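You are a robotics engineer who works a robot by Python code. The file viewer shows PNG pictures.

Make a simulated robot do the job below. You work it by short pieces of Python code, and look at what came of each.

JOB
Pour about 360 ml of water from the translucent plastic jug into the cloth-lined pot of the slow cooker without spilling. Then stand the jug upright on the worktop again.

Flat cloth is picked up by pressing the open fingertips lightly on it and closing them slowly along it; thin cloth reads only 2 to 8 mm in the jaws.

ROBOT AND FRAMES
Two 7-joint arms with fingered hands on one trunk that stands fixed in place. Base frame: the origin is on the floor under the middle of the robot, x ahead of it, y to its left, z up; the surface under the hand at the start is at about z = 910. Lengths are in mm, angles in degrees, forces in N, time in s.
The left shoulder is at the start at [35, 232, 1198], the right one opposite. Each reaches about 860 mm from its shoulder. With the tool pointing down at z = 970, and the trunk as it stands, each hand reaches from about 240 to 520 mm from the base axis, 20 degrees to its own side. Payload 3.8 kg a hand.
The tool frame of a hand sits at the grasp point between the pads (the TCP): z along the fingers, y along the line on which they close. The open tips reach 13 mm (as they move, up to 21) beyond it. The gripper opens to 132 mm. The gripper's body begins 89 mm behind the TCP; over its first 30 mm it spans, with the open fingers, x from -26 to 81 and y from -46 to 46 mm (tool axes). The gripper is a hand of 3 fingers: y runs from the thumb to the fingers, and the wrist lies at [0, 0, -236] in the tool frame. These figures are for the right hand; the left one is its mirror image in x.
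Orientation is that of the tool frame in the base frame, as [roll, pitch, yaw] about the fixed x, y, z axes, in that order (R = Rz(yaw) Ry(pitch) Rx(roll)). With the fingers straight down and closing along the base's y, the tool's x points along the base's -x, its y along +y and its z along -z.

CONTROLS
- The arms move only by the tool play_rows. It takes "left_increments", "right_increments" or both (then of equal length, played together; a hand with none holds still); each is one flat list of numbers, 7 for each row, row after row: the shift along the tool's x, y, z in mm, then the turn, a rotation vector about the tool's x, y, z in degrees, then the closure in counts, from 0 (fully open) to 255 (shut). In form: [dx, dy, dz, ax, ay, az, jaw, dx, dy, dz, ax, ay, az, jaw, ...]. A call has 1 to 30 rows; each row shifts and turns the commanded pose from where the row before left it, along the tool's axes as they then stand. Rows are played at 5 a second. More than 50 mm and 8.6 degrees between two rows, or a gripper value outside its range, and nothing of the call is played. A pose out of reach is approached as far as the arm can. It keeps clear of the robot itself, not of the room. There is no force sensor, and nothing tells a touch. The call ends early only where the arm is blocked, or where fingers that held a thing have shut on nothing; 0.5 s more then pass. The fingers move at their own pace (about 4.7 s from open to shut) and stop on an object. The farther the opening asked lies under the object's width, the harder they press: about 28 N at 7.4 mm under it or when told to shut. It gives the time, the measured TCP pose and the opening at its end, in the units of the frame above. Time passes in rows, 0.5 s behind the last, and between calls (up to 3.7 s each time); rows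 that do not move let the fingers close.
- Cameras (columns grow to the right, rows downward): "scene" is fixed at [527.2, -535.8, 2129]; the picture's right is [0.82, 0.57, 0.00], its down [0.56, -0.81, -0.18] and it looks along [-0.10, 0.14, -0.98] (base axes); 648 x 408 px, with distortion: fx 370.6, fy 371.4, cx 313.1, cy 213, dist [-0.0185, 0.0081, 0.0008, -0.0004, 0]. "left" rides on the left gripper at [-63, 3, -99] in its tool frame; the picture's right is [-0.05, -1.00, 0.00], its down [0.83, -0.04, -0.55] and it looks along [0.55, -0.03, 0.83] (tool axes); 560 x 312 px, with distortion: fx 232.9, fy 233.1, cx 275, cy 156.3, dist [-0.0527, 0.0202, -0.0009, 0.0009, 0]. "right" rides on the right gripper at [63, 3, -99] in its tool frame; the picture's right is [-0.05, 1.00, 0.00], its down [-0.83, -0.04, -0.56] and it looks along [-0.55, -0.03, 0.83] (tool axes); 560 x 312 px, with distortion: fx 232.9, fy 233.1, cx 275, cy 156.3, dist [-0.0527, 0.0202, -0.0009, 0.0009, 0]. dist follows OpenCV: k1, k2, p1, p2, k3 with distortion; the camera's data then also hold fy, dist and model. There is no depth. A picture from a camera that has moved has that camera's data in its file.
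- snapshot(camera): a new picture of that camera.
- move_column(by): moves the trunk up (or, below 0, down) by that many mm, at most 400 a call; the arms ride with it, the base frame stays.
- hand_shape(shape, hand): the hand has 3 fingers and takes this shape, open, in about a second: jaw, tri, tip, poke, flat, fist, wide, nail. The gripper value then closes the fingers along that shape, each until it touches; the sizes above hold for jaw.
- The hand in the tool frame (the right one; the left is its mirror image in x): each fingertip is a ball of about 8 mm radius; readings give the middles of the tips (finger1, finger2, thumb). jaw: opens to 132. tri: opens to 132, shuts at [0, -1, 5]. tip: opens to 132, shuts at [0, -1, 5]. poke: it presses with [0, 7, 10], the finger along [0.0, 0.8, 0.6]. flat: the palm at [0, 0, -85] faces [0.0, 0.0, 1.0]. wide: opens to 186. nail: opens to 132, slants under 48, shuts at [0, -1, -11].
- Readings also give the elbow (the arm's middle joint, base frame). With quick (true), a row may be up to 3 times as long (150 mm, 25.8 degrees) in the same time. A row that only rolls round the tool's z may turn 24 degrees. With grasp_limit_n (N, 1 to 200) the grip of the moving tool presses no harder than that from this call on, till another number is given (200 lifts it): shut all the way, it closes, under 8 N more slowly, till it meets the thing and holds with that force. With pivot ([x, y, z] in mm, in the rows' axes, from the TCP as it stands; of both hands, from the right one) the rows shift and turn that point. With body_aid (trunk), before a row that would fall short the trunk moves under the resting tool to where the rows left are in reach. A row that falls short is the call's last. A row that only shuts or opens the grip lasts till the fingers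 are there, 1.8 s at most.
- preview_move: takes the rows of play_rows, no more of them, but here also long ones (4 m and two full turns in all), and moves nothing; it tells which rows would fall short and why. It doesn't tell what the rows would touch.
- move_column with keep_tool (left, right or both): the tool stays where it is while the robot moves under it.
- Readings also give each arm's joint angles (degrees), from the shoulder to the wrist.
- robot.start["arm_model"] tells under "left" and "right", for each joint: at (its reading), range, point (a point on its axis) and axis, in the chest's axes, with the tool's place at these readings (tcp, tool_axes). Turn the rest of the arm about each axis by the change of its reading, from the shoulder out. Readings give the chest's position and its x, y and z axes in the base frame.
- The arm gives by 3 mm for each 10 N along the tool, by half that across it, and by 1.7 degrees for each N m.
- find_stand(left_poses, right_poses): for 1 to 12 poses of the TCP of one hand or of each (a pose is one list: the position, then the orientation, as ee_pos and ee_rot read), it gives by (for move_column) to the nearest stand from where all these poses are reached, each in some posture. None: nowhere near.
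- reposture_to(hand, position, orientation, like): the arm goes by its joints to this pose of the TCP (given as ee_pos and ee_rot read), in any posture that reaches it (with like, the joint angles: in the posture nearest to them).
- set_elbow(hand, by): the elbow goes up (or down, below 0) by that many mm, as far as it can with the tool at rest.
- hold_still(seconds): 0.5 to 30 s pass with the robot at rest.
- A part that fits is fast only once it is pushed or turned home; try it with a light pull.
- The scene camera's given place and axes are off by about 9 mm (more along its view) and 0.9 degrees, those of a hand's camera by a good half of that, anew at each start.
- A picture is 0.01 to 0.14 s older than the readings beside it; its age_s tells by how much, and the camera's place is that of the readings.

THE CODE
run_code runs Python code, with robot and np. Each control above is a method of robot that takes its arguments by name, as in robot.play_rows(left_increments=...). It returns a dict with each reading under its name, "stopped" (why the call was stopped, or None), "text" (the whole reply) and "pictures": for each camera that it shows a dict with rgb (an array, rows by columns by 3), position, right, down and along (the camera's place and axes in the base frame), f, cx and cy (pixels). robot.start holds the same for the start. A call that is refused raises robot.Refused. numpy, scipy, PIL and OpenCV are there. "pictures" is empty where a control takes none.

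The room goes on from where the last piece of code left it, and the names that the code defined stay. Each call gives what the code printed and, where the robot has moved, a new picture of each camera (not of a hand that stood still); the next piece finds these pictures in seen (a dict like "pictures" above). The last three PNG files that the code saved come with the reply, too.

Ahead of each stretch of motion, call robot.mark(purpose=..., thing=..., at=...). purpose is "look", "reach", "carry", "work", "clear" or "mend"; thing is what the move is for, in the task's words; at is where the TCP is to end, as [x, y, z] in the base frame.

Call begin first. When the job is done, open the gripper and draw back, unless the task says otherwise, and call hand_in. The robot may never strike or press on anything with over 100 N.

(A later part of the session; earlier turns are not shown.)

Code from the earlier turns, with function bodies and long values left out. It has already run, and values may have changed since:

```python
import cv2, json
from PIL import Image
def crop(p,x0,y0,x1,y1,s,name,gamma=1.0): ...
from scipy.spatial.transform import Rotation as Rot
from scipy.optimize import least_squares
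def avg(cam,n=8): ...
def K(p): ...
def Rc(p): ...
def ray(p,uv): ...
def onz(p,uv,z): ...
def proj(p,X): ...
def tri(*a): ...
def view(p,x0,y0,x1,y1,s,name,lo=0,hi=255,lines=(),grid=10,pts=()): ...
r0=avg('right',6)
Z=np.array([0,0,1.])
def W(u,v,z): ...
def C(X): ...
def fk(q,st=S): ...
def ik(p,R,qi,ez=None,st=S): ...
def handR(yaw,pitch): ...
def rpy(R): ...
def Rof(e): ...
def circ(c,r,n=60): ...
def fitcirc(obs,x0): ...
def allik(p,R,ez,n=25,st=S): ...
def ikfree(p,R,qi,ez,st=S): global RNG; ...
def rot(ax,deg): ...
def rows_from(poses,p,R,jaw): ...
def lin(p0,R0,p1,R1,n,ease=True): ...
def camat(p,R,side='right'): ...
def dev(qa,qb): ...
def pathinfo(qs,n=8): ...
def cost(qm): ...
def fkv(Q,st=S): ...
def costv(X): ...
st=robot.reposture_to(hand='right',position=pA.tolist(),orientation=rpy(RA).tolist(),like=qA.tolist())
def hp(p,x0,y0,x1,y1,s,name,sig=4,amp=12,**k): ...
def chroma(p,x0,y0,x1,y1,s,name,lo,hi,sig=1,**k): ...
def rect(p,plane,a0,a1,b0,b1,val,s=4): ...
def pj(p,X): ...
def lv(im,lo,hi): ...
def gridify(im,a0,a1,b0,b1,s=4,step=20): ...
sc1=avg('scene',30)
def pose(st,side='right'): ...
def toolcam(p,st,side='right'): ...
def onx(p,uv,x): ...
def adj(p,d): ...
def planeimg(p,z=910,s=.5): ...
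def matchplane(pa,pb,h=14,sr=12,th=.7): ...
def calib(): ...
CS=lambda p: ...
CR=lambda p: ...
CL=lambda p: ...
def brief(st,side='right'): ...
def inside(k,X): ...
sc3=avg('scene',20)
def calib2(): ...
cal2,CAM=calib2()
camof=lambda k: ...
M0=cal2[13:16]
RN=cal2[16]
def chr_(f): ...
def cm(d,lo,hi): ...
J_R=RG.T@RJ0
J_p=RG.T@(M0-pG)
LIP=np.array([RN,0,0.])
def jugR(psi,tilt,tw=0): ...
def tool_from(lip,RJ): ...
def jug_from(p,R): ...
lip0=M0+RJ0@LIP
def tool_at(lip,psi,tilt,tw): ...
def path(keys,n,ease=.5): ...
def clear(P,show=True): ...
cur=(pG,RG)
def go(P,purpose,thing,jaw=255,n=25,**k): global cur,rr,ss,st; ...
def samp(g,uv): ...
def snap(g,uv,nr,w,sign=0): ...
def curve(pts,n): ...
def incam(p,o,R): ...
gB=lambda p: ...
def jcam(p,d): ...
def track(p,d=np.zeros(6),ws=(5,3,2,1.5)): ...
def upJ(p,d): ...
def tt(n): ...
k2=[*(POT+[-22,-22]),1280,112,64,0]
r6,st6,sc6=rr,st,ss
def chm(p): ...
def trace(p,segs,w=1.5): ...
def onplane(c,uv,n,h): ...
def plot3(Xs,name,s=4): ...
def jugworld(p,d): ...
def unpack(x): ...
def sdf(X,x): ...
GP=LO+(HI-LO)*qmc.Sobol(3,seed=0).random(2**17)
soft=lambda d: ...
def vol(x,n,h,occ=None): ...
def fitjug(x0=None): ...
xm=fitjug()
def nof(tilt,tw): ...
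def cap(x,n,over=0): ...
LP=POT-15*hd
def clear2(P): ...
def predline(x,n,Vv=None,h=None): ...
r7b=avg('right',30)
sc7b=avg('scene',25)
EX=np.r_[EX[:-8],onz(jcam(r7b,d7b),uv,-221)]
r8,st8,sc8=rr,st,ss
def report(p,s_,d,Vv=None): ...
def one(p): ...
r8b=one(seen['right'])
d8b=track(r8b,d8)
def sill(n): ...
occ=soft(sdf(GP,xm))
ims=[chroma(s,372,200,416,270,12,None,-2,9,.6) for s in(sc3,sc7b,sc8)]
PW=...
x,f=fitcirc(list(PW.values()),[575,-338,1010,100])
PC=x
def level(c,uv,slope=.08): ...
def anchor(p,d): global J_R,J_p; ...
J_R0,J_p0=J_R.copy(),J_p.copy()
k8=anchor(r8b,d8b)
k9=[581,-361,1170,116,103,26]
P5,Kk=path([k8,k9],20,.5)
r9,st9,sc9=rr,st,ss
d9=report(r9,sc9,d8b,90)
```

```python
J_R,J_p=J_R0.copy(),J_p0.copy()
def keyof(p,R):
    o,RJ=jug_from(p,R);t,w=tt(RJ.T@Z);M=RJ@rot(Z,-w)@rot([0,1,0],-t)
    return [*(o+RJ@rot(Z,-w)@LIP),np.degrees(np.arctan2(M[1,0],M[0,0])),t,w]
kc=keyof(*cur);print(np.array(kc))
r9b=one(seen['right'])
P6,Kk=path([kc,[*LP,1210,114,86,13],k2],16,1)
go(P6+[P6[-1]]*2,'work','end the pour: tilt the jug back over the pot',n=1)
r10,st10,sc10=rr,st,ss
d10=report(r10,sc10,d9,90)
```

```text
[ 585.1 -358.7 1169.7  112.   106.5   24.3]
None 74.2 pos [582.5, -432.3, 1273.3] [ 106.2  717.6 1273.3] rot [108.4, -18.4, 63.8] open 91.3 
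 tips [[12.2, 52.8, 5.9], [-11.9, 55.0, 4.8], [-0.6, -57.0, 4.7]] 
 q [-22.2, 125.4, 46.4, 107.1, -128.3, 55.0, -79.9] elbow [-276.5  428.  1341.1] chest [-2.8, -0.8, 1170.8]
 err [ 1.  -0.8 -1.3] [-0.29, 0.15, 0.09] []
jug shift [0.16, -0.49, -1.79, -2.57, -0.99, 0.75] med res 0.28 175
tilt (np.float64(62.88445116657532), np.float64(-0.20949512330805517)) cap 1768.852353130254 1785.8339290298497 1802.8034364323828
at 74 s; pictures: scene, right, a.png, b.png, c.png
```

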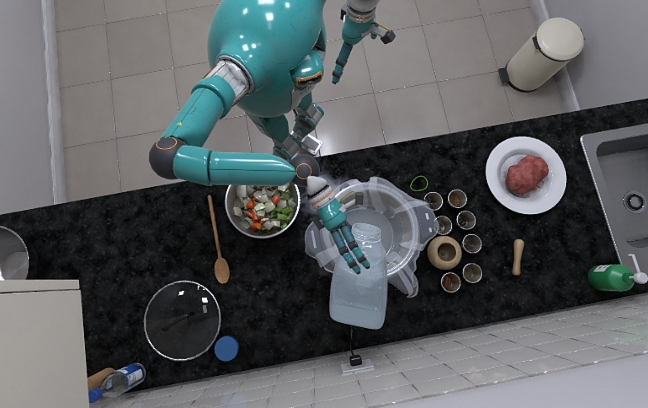

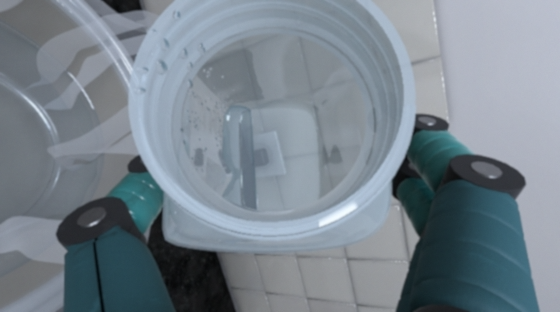

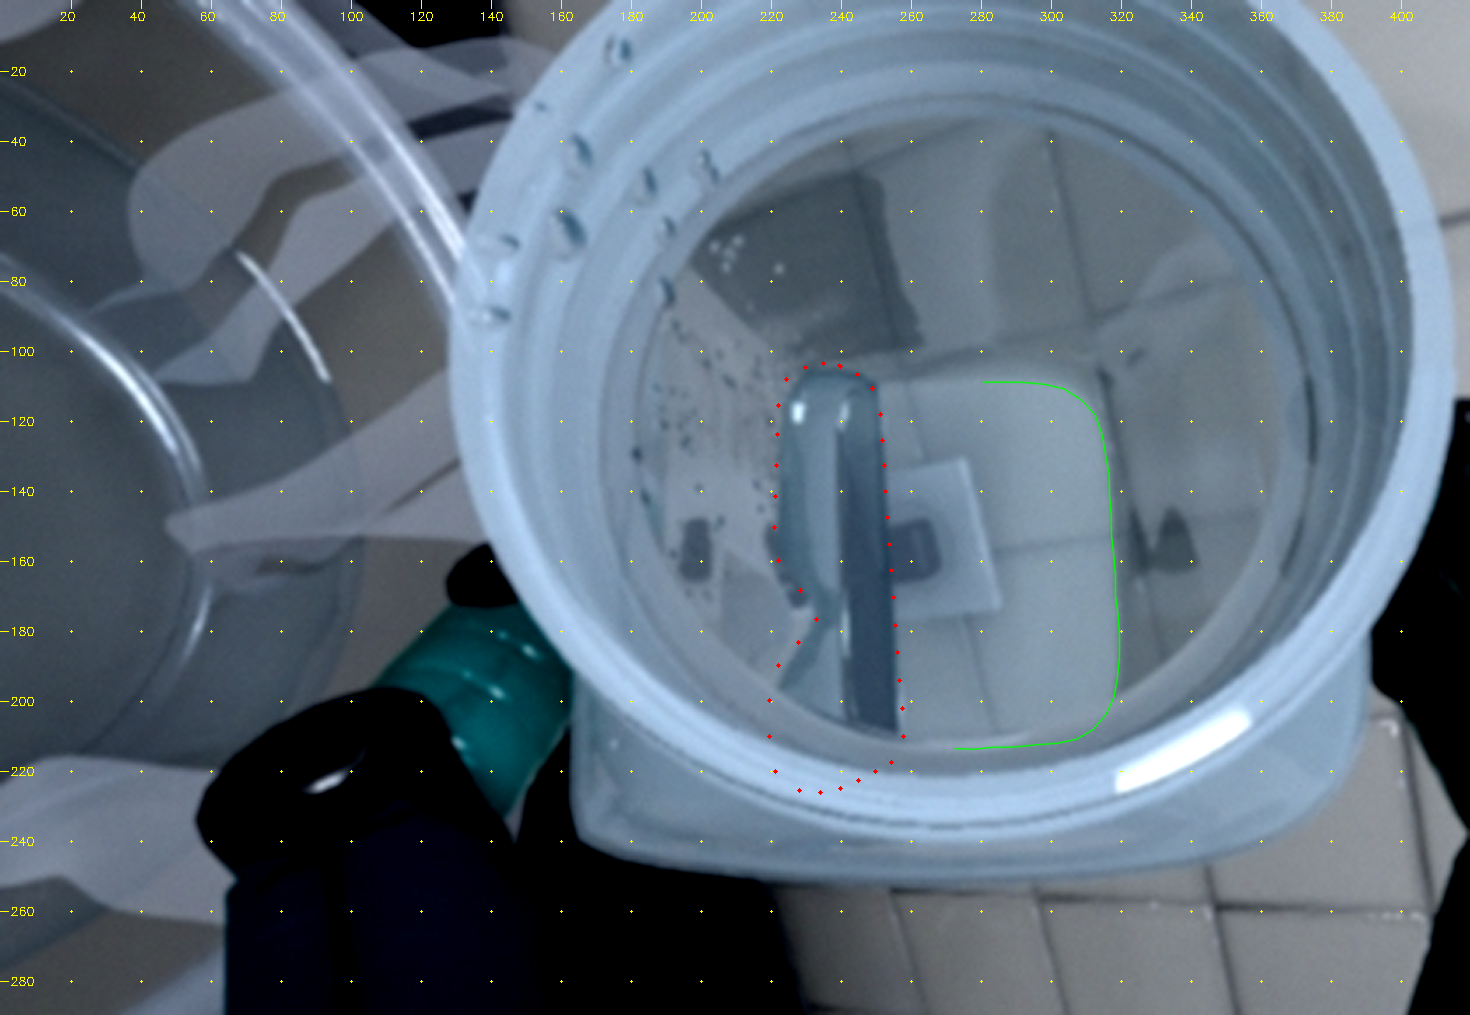

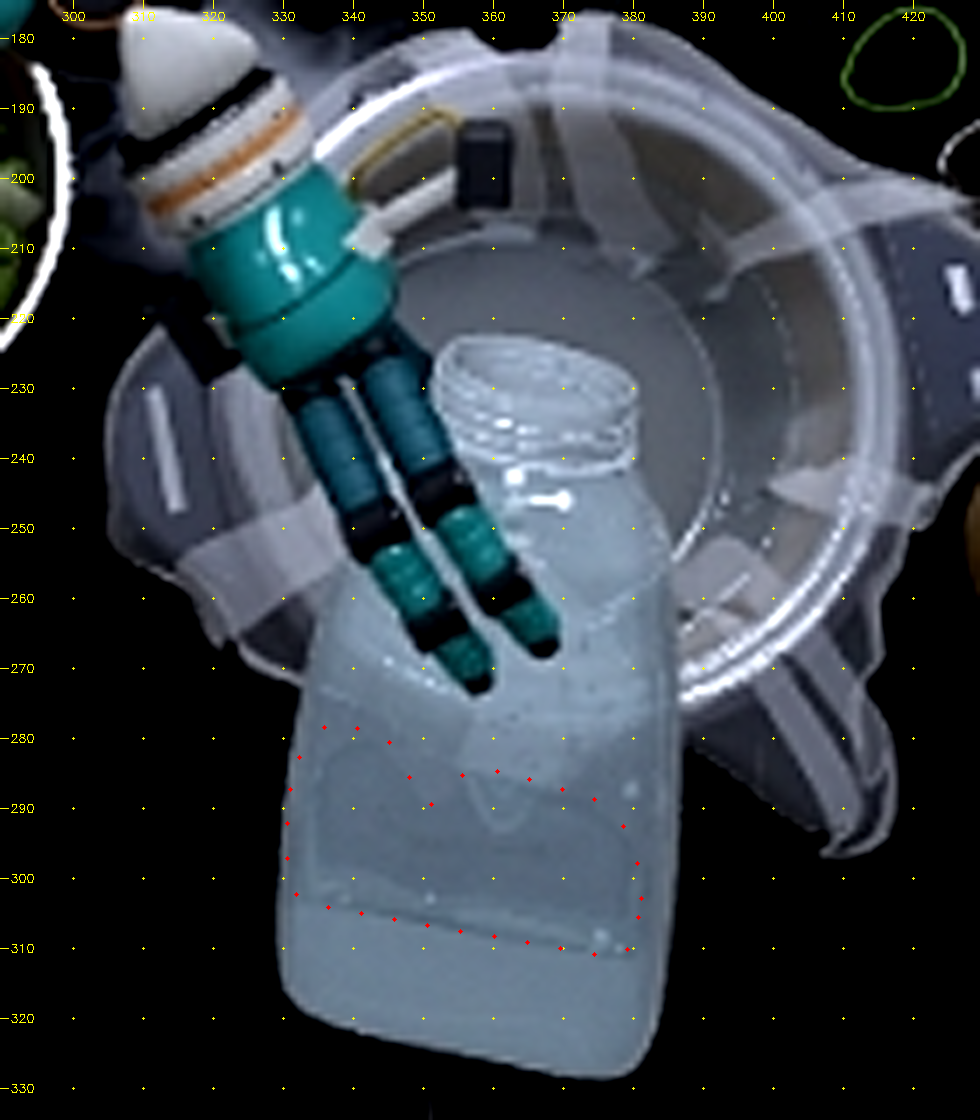

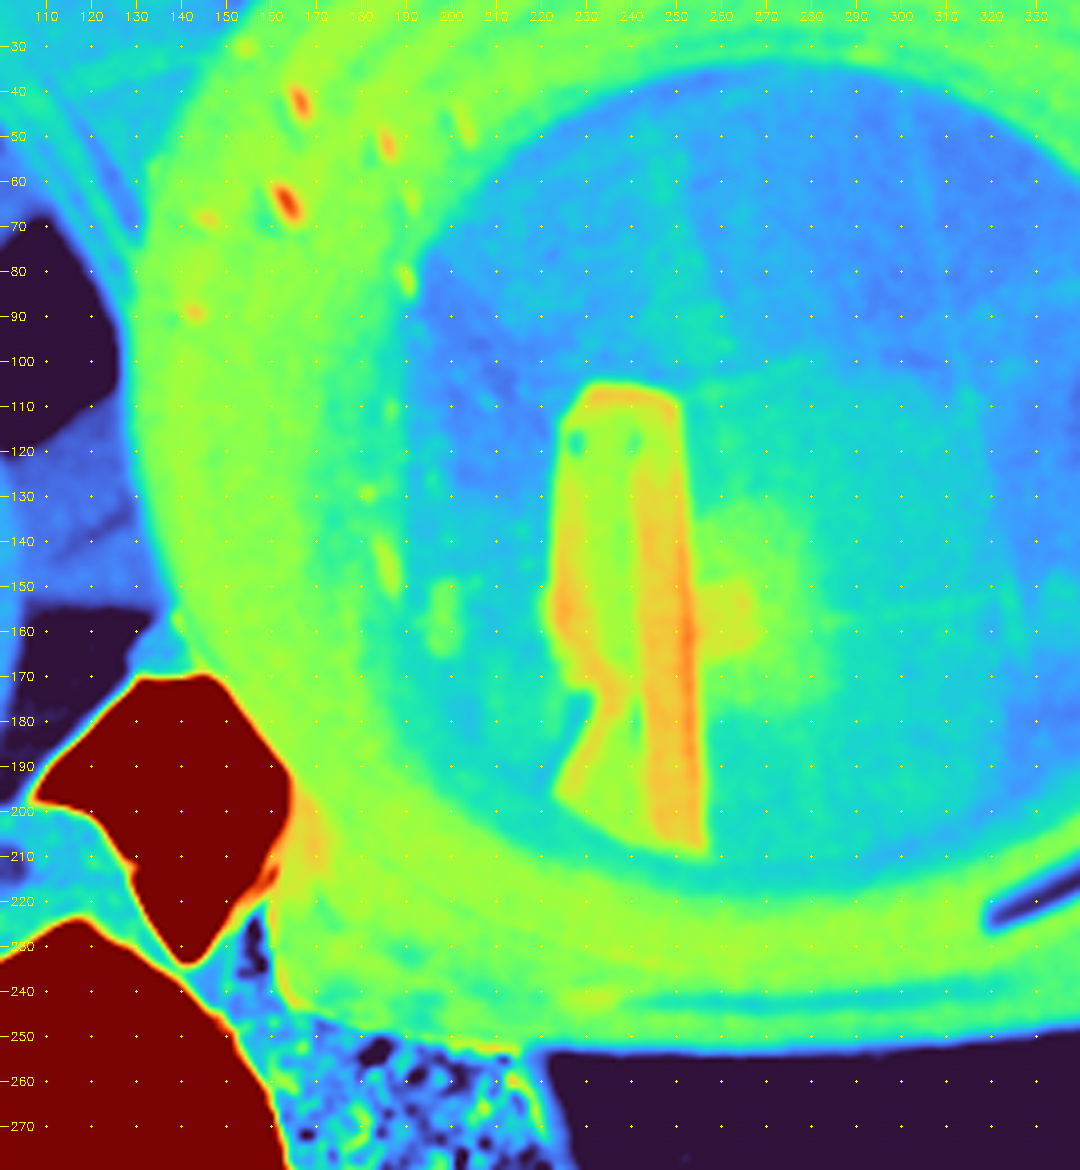

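```python
r10=avg('right',3);sc10=avg('scene',3);d10=track(r10,d10);c=jcam(r10,d10);n=upJ(r10,d10)
uv=trace(r10,[[(222,145),(223,125),(225,110),(232,104),(243,104.5),(250,108)],[(252,118),(254.5,160),(257,203)],[(223,193),(228,184)]])
o=least_squares(lambda h:sdf(onplane(c,uv,n,h[0]),xm),[-120.]);print('left in jug',vol(xm,n,o.x[0]))
uv10=trace(r10,[[(90,97),(97,113),(101,128)],[(102.5,164),(99,178),(93,192)]],3)
uv6=trace(r6,[[(83,98),(91,111),(96,123)],[(99,162),(95,180),(88,195)]],2.5)
for sl in(.05,.12):
    a,b=level(CR(r6),uv6,sl),level(CR(r10),uv10,sl);print(sl,a,b,(b[0]-a[0])*np.pi*PC[3]**2/1000)
Image.fromarray(np.hstack([view(p,0,0,140,290,4,None,60,190,grid=20,pts=list(u)) for p,u in((r6,uv6),(r10,uv10))])).save('a.png')
```

```text
jug shift [0.18, -0.55, -1.79, -2.62, -1.01, 0.9] med res 0.31 176
left in jug 87.63732053534832
0.05 (1044.34, 2.05) (1054.53, 1.73) 348.11352894181545
0.12 (1044.31, 2.05) (1053.32, 1.65) 307.80205061489073
at 74 s; pictures: a.png
```

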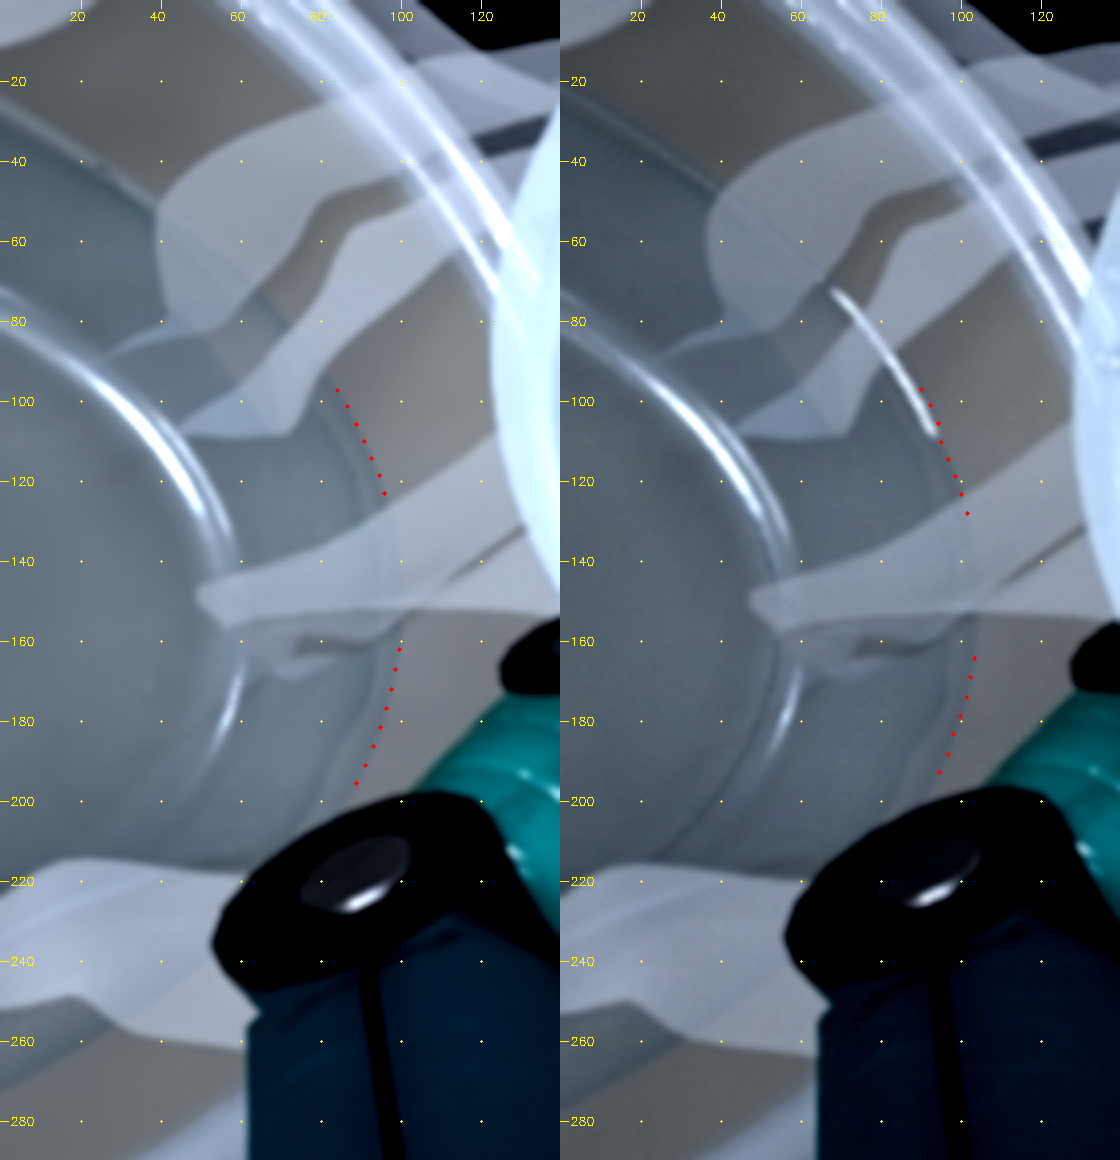

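```python
dd=np.array([0,-.5,-1.8,-2.3,-.3,.7])
Rm=Rot.from_rotvec(np.radians(dd[3:])).as_matrix();piv=np.array([0,0,-75.])
J_R=J_R0@Rm;J_p=J_p0+J_R0@(piv+dd[:3]-Rm@piv)
kc=keyof(*cur);print(np.array(kc))
lipE=lip0+W(2,-3,0)
P7,Kk=path([kc,[*W(50,685,1310),95,50,0],[*W(-45,735,1300),77,34,0],[*(lipE+W(35,-50,125)),54,9,0],[*(lipE+W(2,-5,55)),45,0,0],[*(lipE+W(0,0,12)),45,0,0]],27,.7)
clear(P7[::2])
```

```text
[ 550.8 -362.8 1279.6  114.6   63.7   -0.4]
0 tcp [  99.5  717.8 1276.8] zmin 1150 vmax 903 umin -14 cooker 34 plug 26
1 tcp [  79.2  722.3 1282.6] zmin 1152 vmax 907 umin -43 cooker 39 plug 27
2 tcp [  50.3  728.8 1288.2] zmin 1151 vmax 912 umin -82 cooker 48 plug 26
3 tcp [  14.6  737.  1288.9] zmin 1144 vmax 914 umin -127 cooker 56 plug 26
4 tcp [ -27.1  746.7 1280.9] zmin 1128 vmax 914 umin -176 cooker 68 plug 54
5 tcp [ -72.5  758.5 1267.9] zmin 1108 vmax 912 umin -222 cooker 85 plug 82
6 tcp [-110.2  772.6 1253.2] zmin 1088 vmax 910 umin -254 cooker 105 plug 107
7 tcp [-139.2  786.7 1236. ] zmin 1069 vmax 908 umin -270 cooker 120 plug 128
8 tcp [-163.5  801.7 1217.1] zmin 1051 vmax 908 umin -276 cooker 128 plug 147
9 tcp [-184.5  819.9 1193.3] zmin 1031 vmax 914 umin -276 cooker 137 plug 166
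10 tcp [-198.7  841.5 1157.6] zmin 999 vmax 928 umin -271 cooker 148 plug 181
11 tcp [-205.2  856.1 1123.9] zmin 969 vmax 939 umin -267 cooker 157 plug 182
12 tcp [-207.   860.4 1095.7] zmin 940 vmax 943 umin -269 cooker 161 plug 181
13 tcp [-207.5  861.7 1077.8] zmin 923 vmax 944 umin -269 cooker 159 plug 181
at 74 s; pictures: none, as the robot has not moved
```

```python
go(P7,'carry','translucent plastic jug',n=3)
r11,st11,sc11=rr,st,ss
d11=track(r11,dd,(7,5,3,2,1.5));o,RJ=jugworld(r11,d11);print(tt(RJ.T@Z),C(o),C(M0))
view(jcam(r11,d11),100,0,440,290,4,'a.png',70,220,grid=20,pts=list(pj(jcam(r11,d11),EX)))
_=view(sc11,190,160,460,380,5,'b.png',0,150,grid=0)
```

```text
None 80.1 pos [460.9, -757.2, 1078.1] [-209.5  861.3 1078.1] rot [179.1, -42.9, -46.3] open 91.2 
 tips [[11.7, 53.8, 6.4], [-11.9, 55.0, 4.8], [-0.6, -57.0, 4.7]] 
 q [-23.8, 112.3, 21.6, 73.9, -95.7, 48.8, -44.1] elbow [-332.1  430.9 1274.7] chest [-2.9, -0.8, 1170.8]
 err [-1.7 -1.2  0.3] [-0.35, 0.09, -0.22] []
jug shift [-0.02, -0.26, -1.78, -2.0, -0.87, 0.52] med res 0.21 148
(np.float64(0.5756772639931365), np.float64(166.065921761458)) [-208.7  863.6 1147.8] [-209.5  865.4 1135.6]
at 80 s; pictures: scene, right, a.png, b.png
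```

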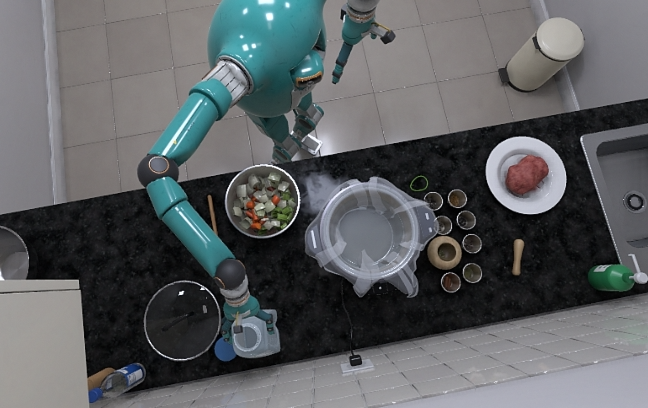

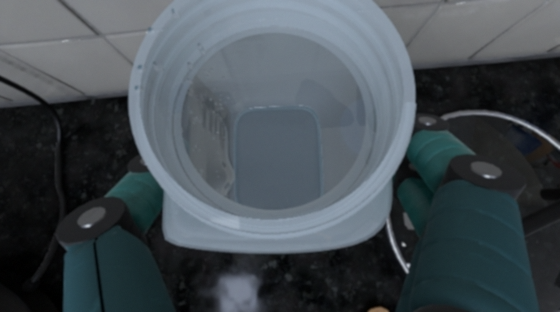

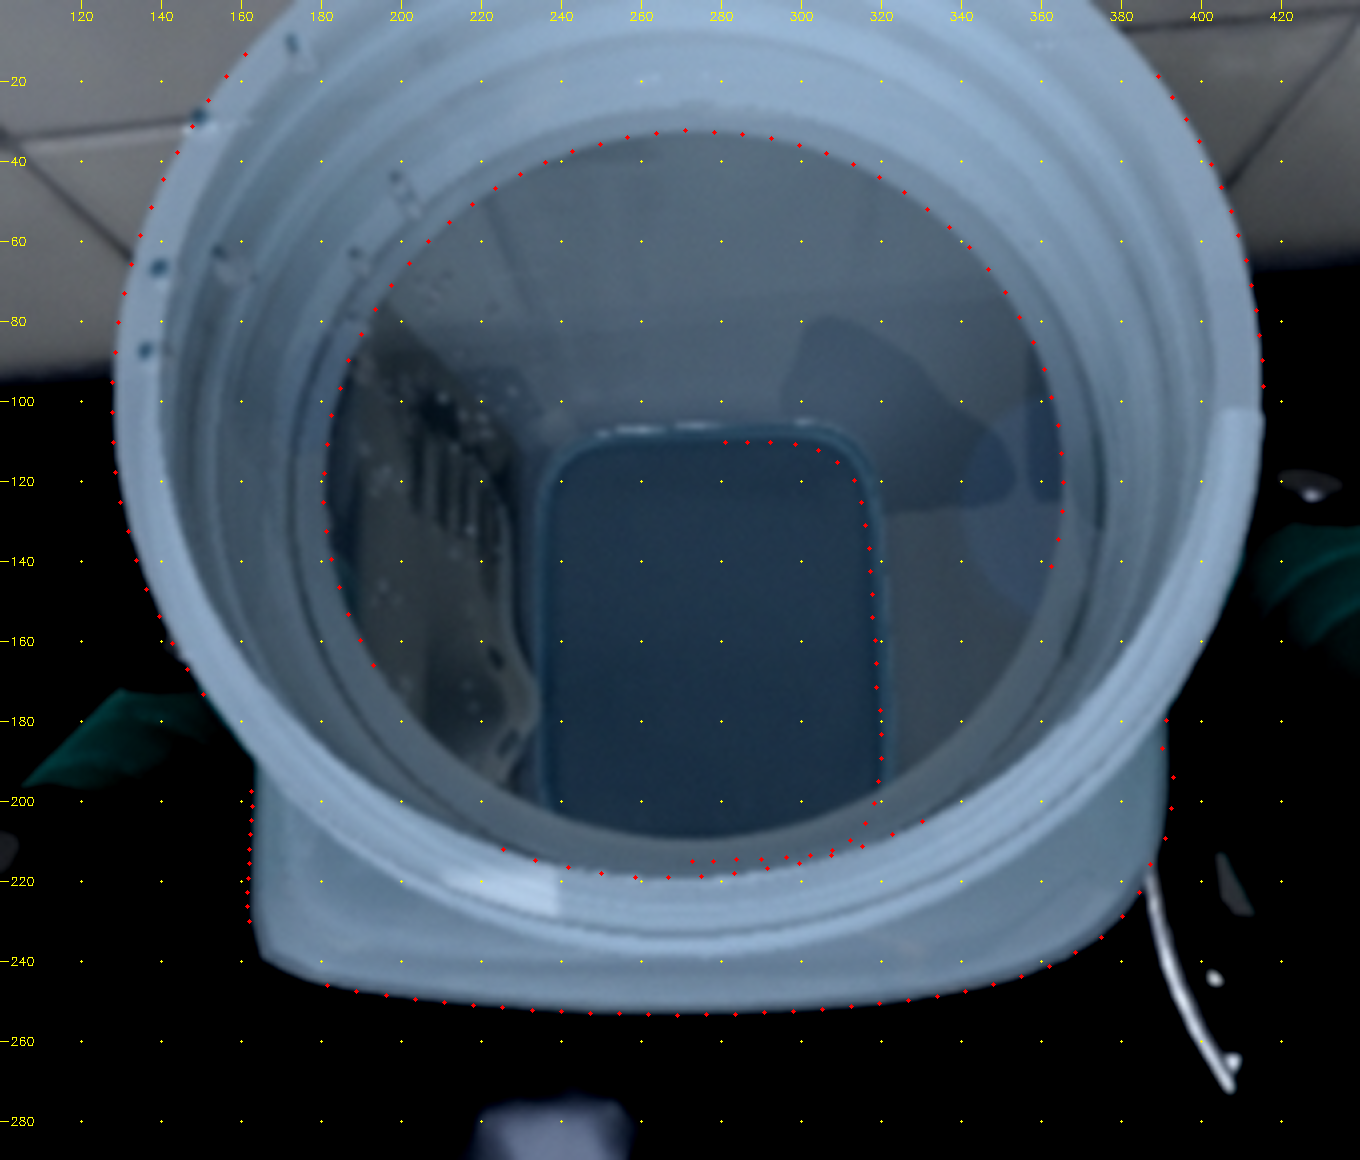

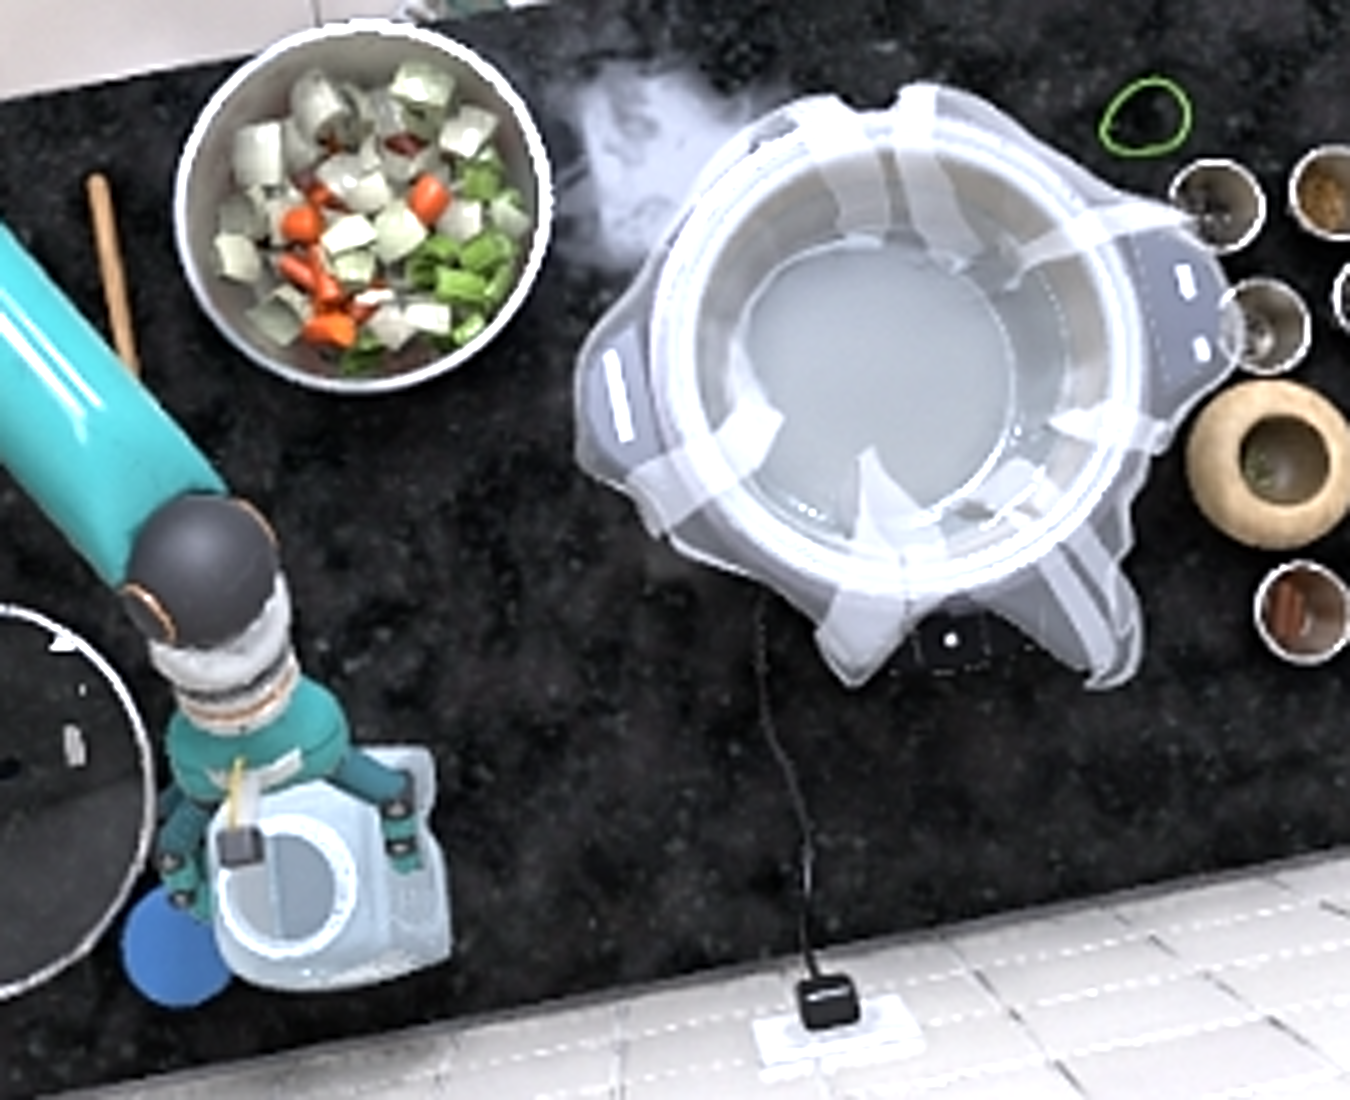

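```python
go(lin(*cur,cur[0]-[0,0,13],cur[1],5),'carry','translucent plastic jug',n=2)
d12=track(rr,d11);o,RJ=jugworld(rr,d12);print(tt(RJ.T@Z),C(o))
if abs(o[2]-M0[2])<2:
    go([cur],'clear','translucent plastic jug',jaw=0,n=2)
    d13=track(rr,d12);o,RJ=jugworld(rr,d13);print(tt(RJ.T@Z),C(o))
```

```text
None 81.5 pos [464.1, -757.1, 1066.4] [-207.2  863.5 1066.4] rot [178.9, -43.1, -45.9] open 90.9 
 tips [[11.9, 53.8, 5.0], [-11.9, 55.0, 4.8], [-0.6, -57.0, 4.7]] 
 q [-25.3, 113.0, 20.2, 74.7, -95.6, 46.2, -42.3] elbow [-331.6  432.5 1278.9] chest [-3.1, -0.6, 1170.9]
 err [ 1.5 -1.1  1.6] [-0.6, 0.05, 0.05] []
jug shift [-0.18, -0.18, -1.59, -2.12, -0.73, 0.54] med res 0.23 148
(np.float64(0.4050546092541298), np.float64(-172.97008848436437)) [-206.3  861.8 1135.6]
None 83.5 pos [463.3, -756.4, 1064.2] [-207.3  862.5 1064.2] rot [179.1, -43.0, -46.2] open 131.7 
 tips [[10.8, 73.8, 5.2], [-11.5, 73.9, 4.3], [0.4, -74.8, 3.7]] 
 q [-25.8, 113.4, 19.9, 74.3, -95.0, 45.5, -42.2] elbow [-330.8  435.9 1281.1] chest [-3.0, -0.7, 1170.8]
 err [ 0.7 -0.4 -0.6] [-0.42, 0.02, -0.12] []
jug shift [0.93, 1.01, -0.29, -1.69, -0.38, 0.81] med res 0.24 148
(np.float64(0.40388173729218335), np.float64(99.99499804021069)) [-205.5  862.7 1134.5]
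at 84 s; pictures: scene, right
```

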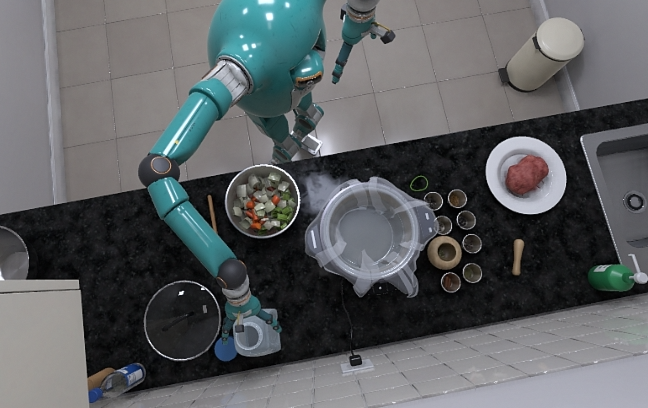

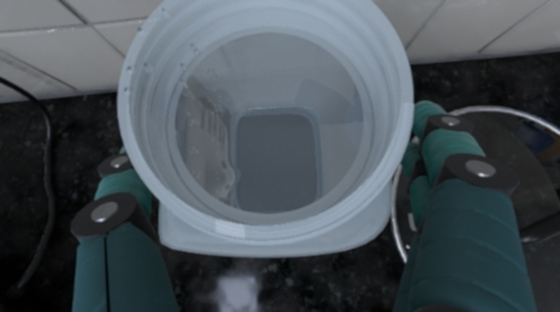

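```python
go(lin(*cur,cur[0]-190*cur[1][:,2],cur[1],9),'clear','translucent plastic jug',jaw=0,n=8)
g=np.median(sc1['f32'][200:400,440:600]/np.maximum(ss['f32'][200:400,440:600],1))
df=np.clip(128+4*(ss['f32']*g-sc1['f32']),0,255)
Image.fromarray(cv2.resize(df.astype(np.uint8),None,fx=2.4,fy=2.4,interpolation=cv2.INTER_CUBIC)).save('a.png')
_=view(rr,0,0,560,312,2.5,'b.png',0,200,grid=0)
```

```text
None 85.8 pos [375.8, -661.6, 1205.0] [-202.1  733.6 1205. ] rot [179.2, -43.0, -46.2] open 131.7 
 tips [[10.8, 73.8, 5.2], [-11.5, 73.9, 4.3], [0.4, -74.8, 3.7]] 
 q [-15.3, 93.3, 60.4, 99.4, -114.4, 95.9, -44.7] elbow [-387.   410.3 1208.5] chest [-3.0, -0.7, 1170.8]
 err [0.9 0.1 0.6] [-0.37, -0.03, -0.05] []
at 86 s; pictures: scene, right, a.png, b.png
```

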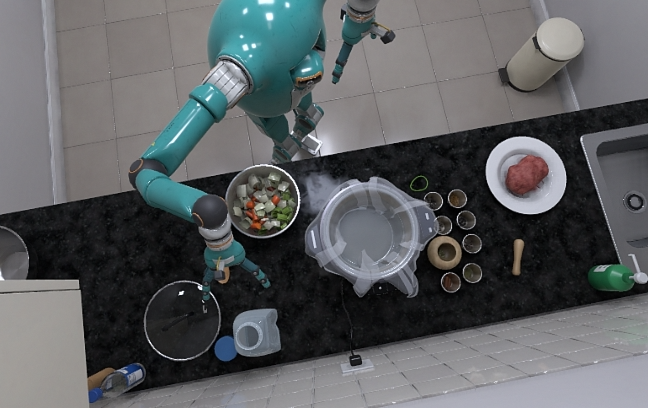

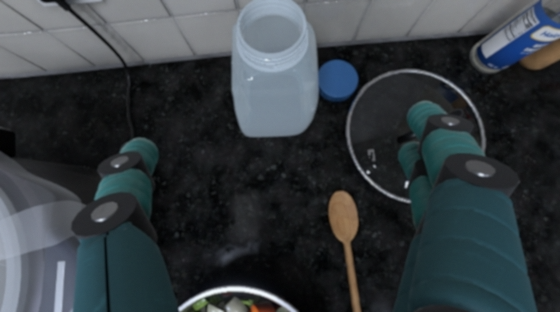

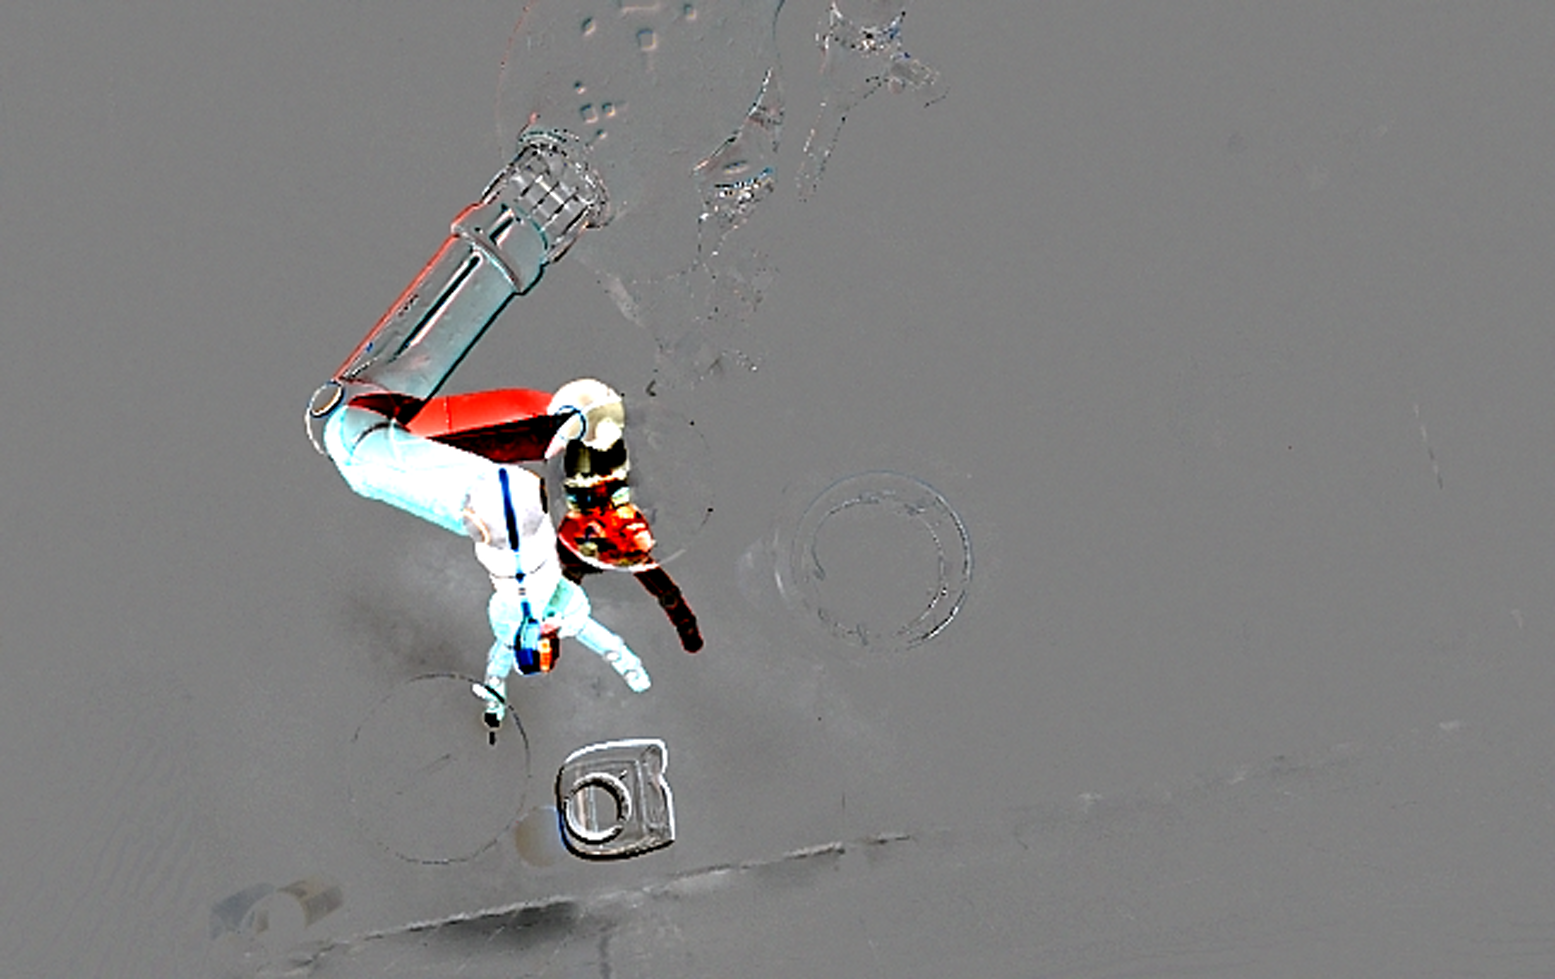

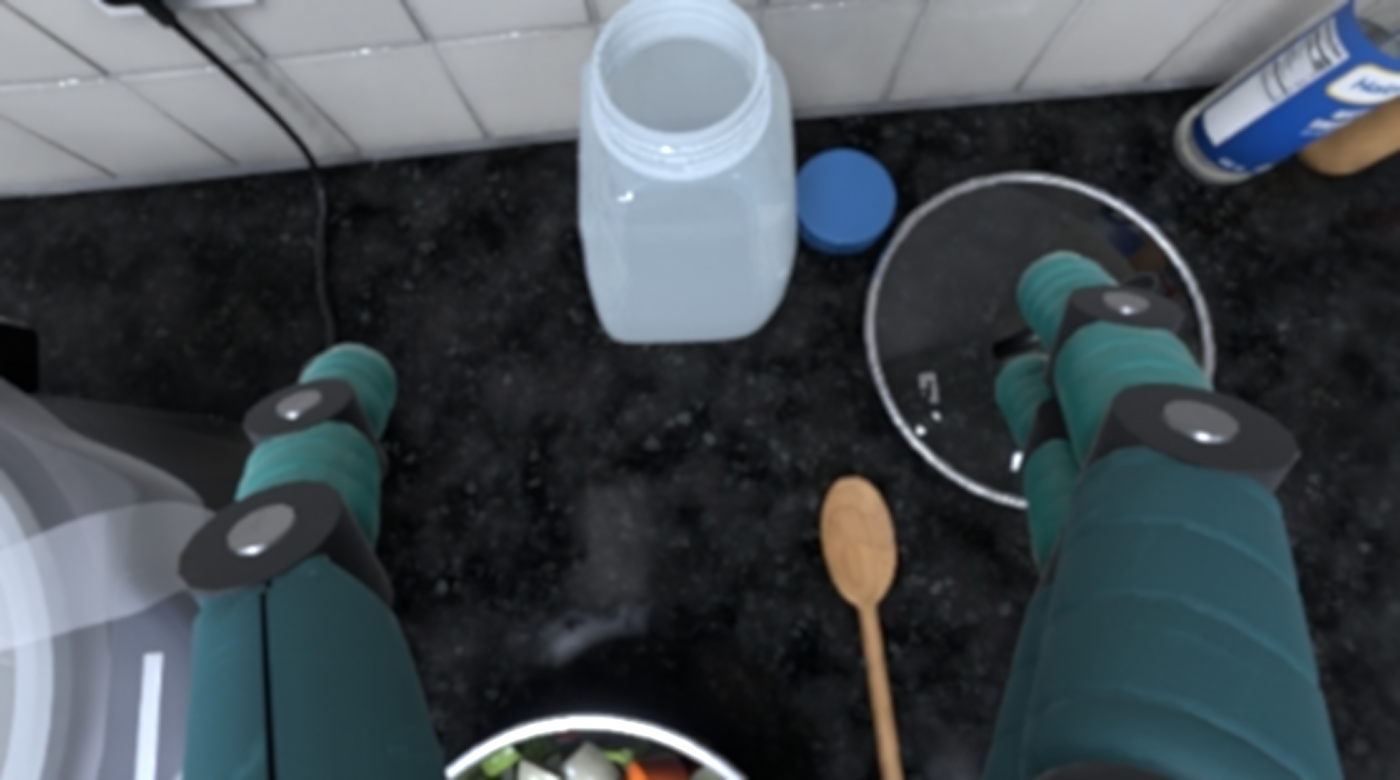

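Request:
hand_in()

```text
Handed in.
```

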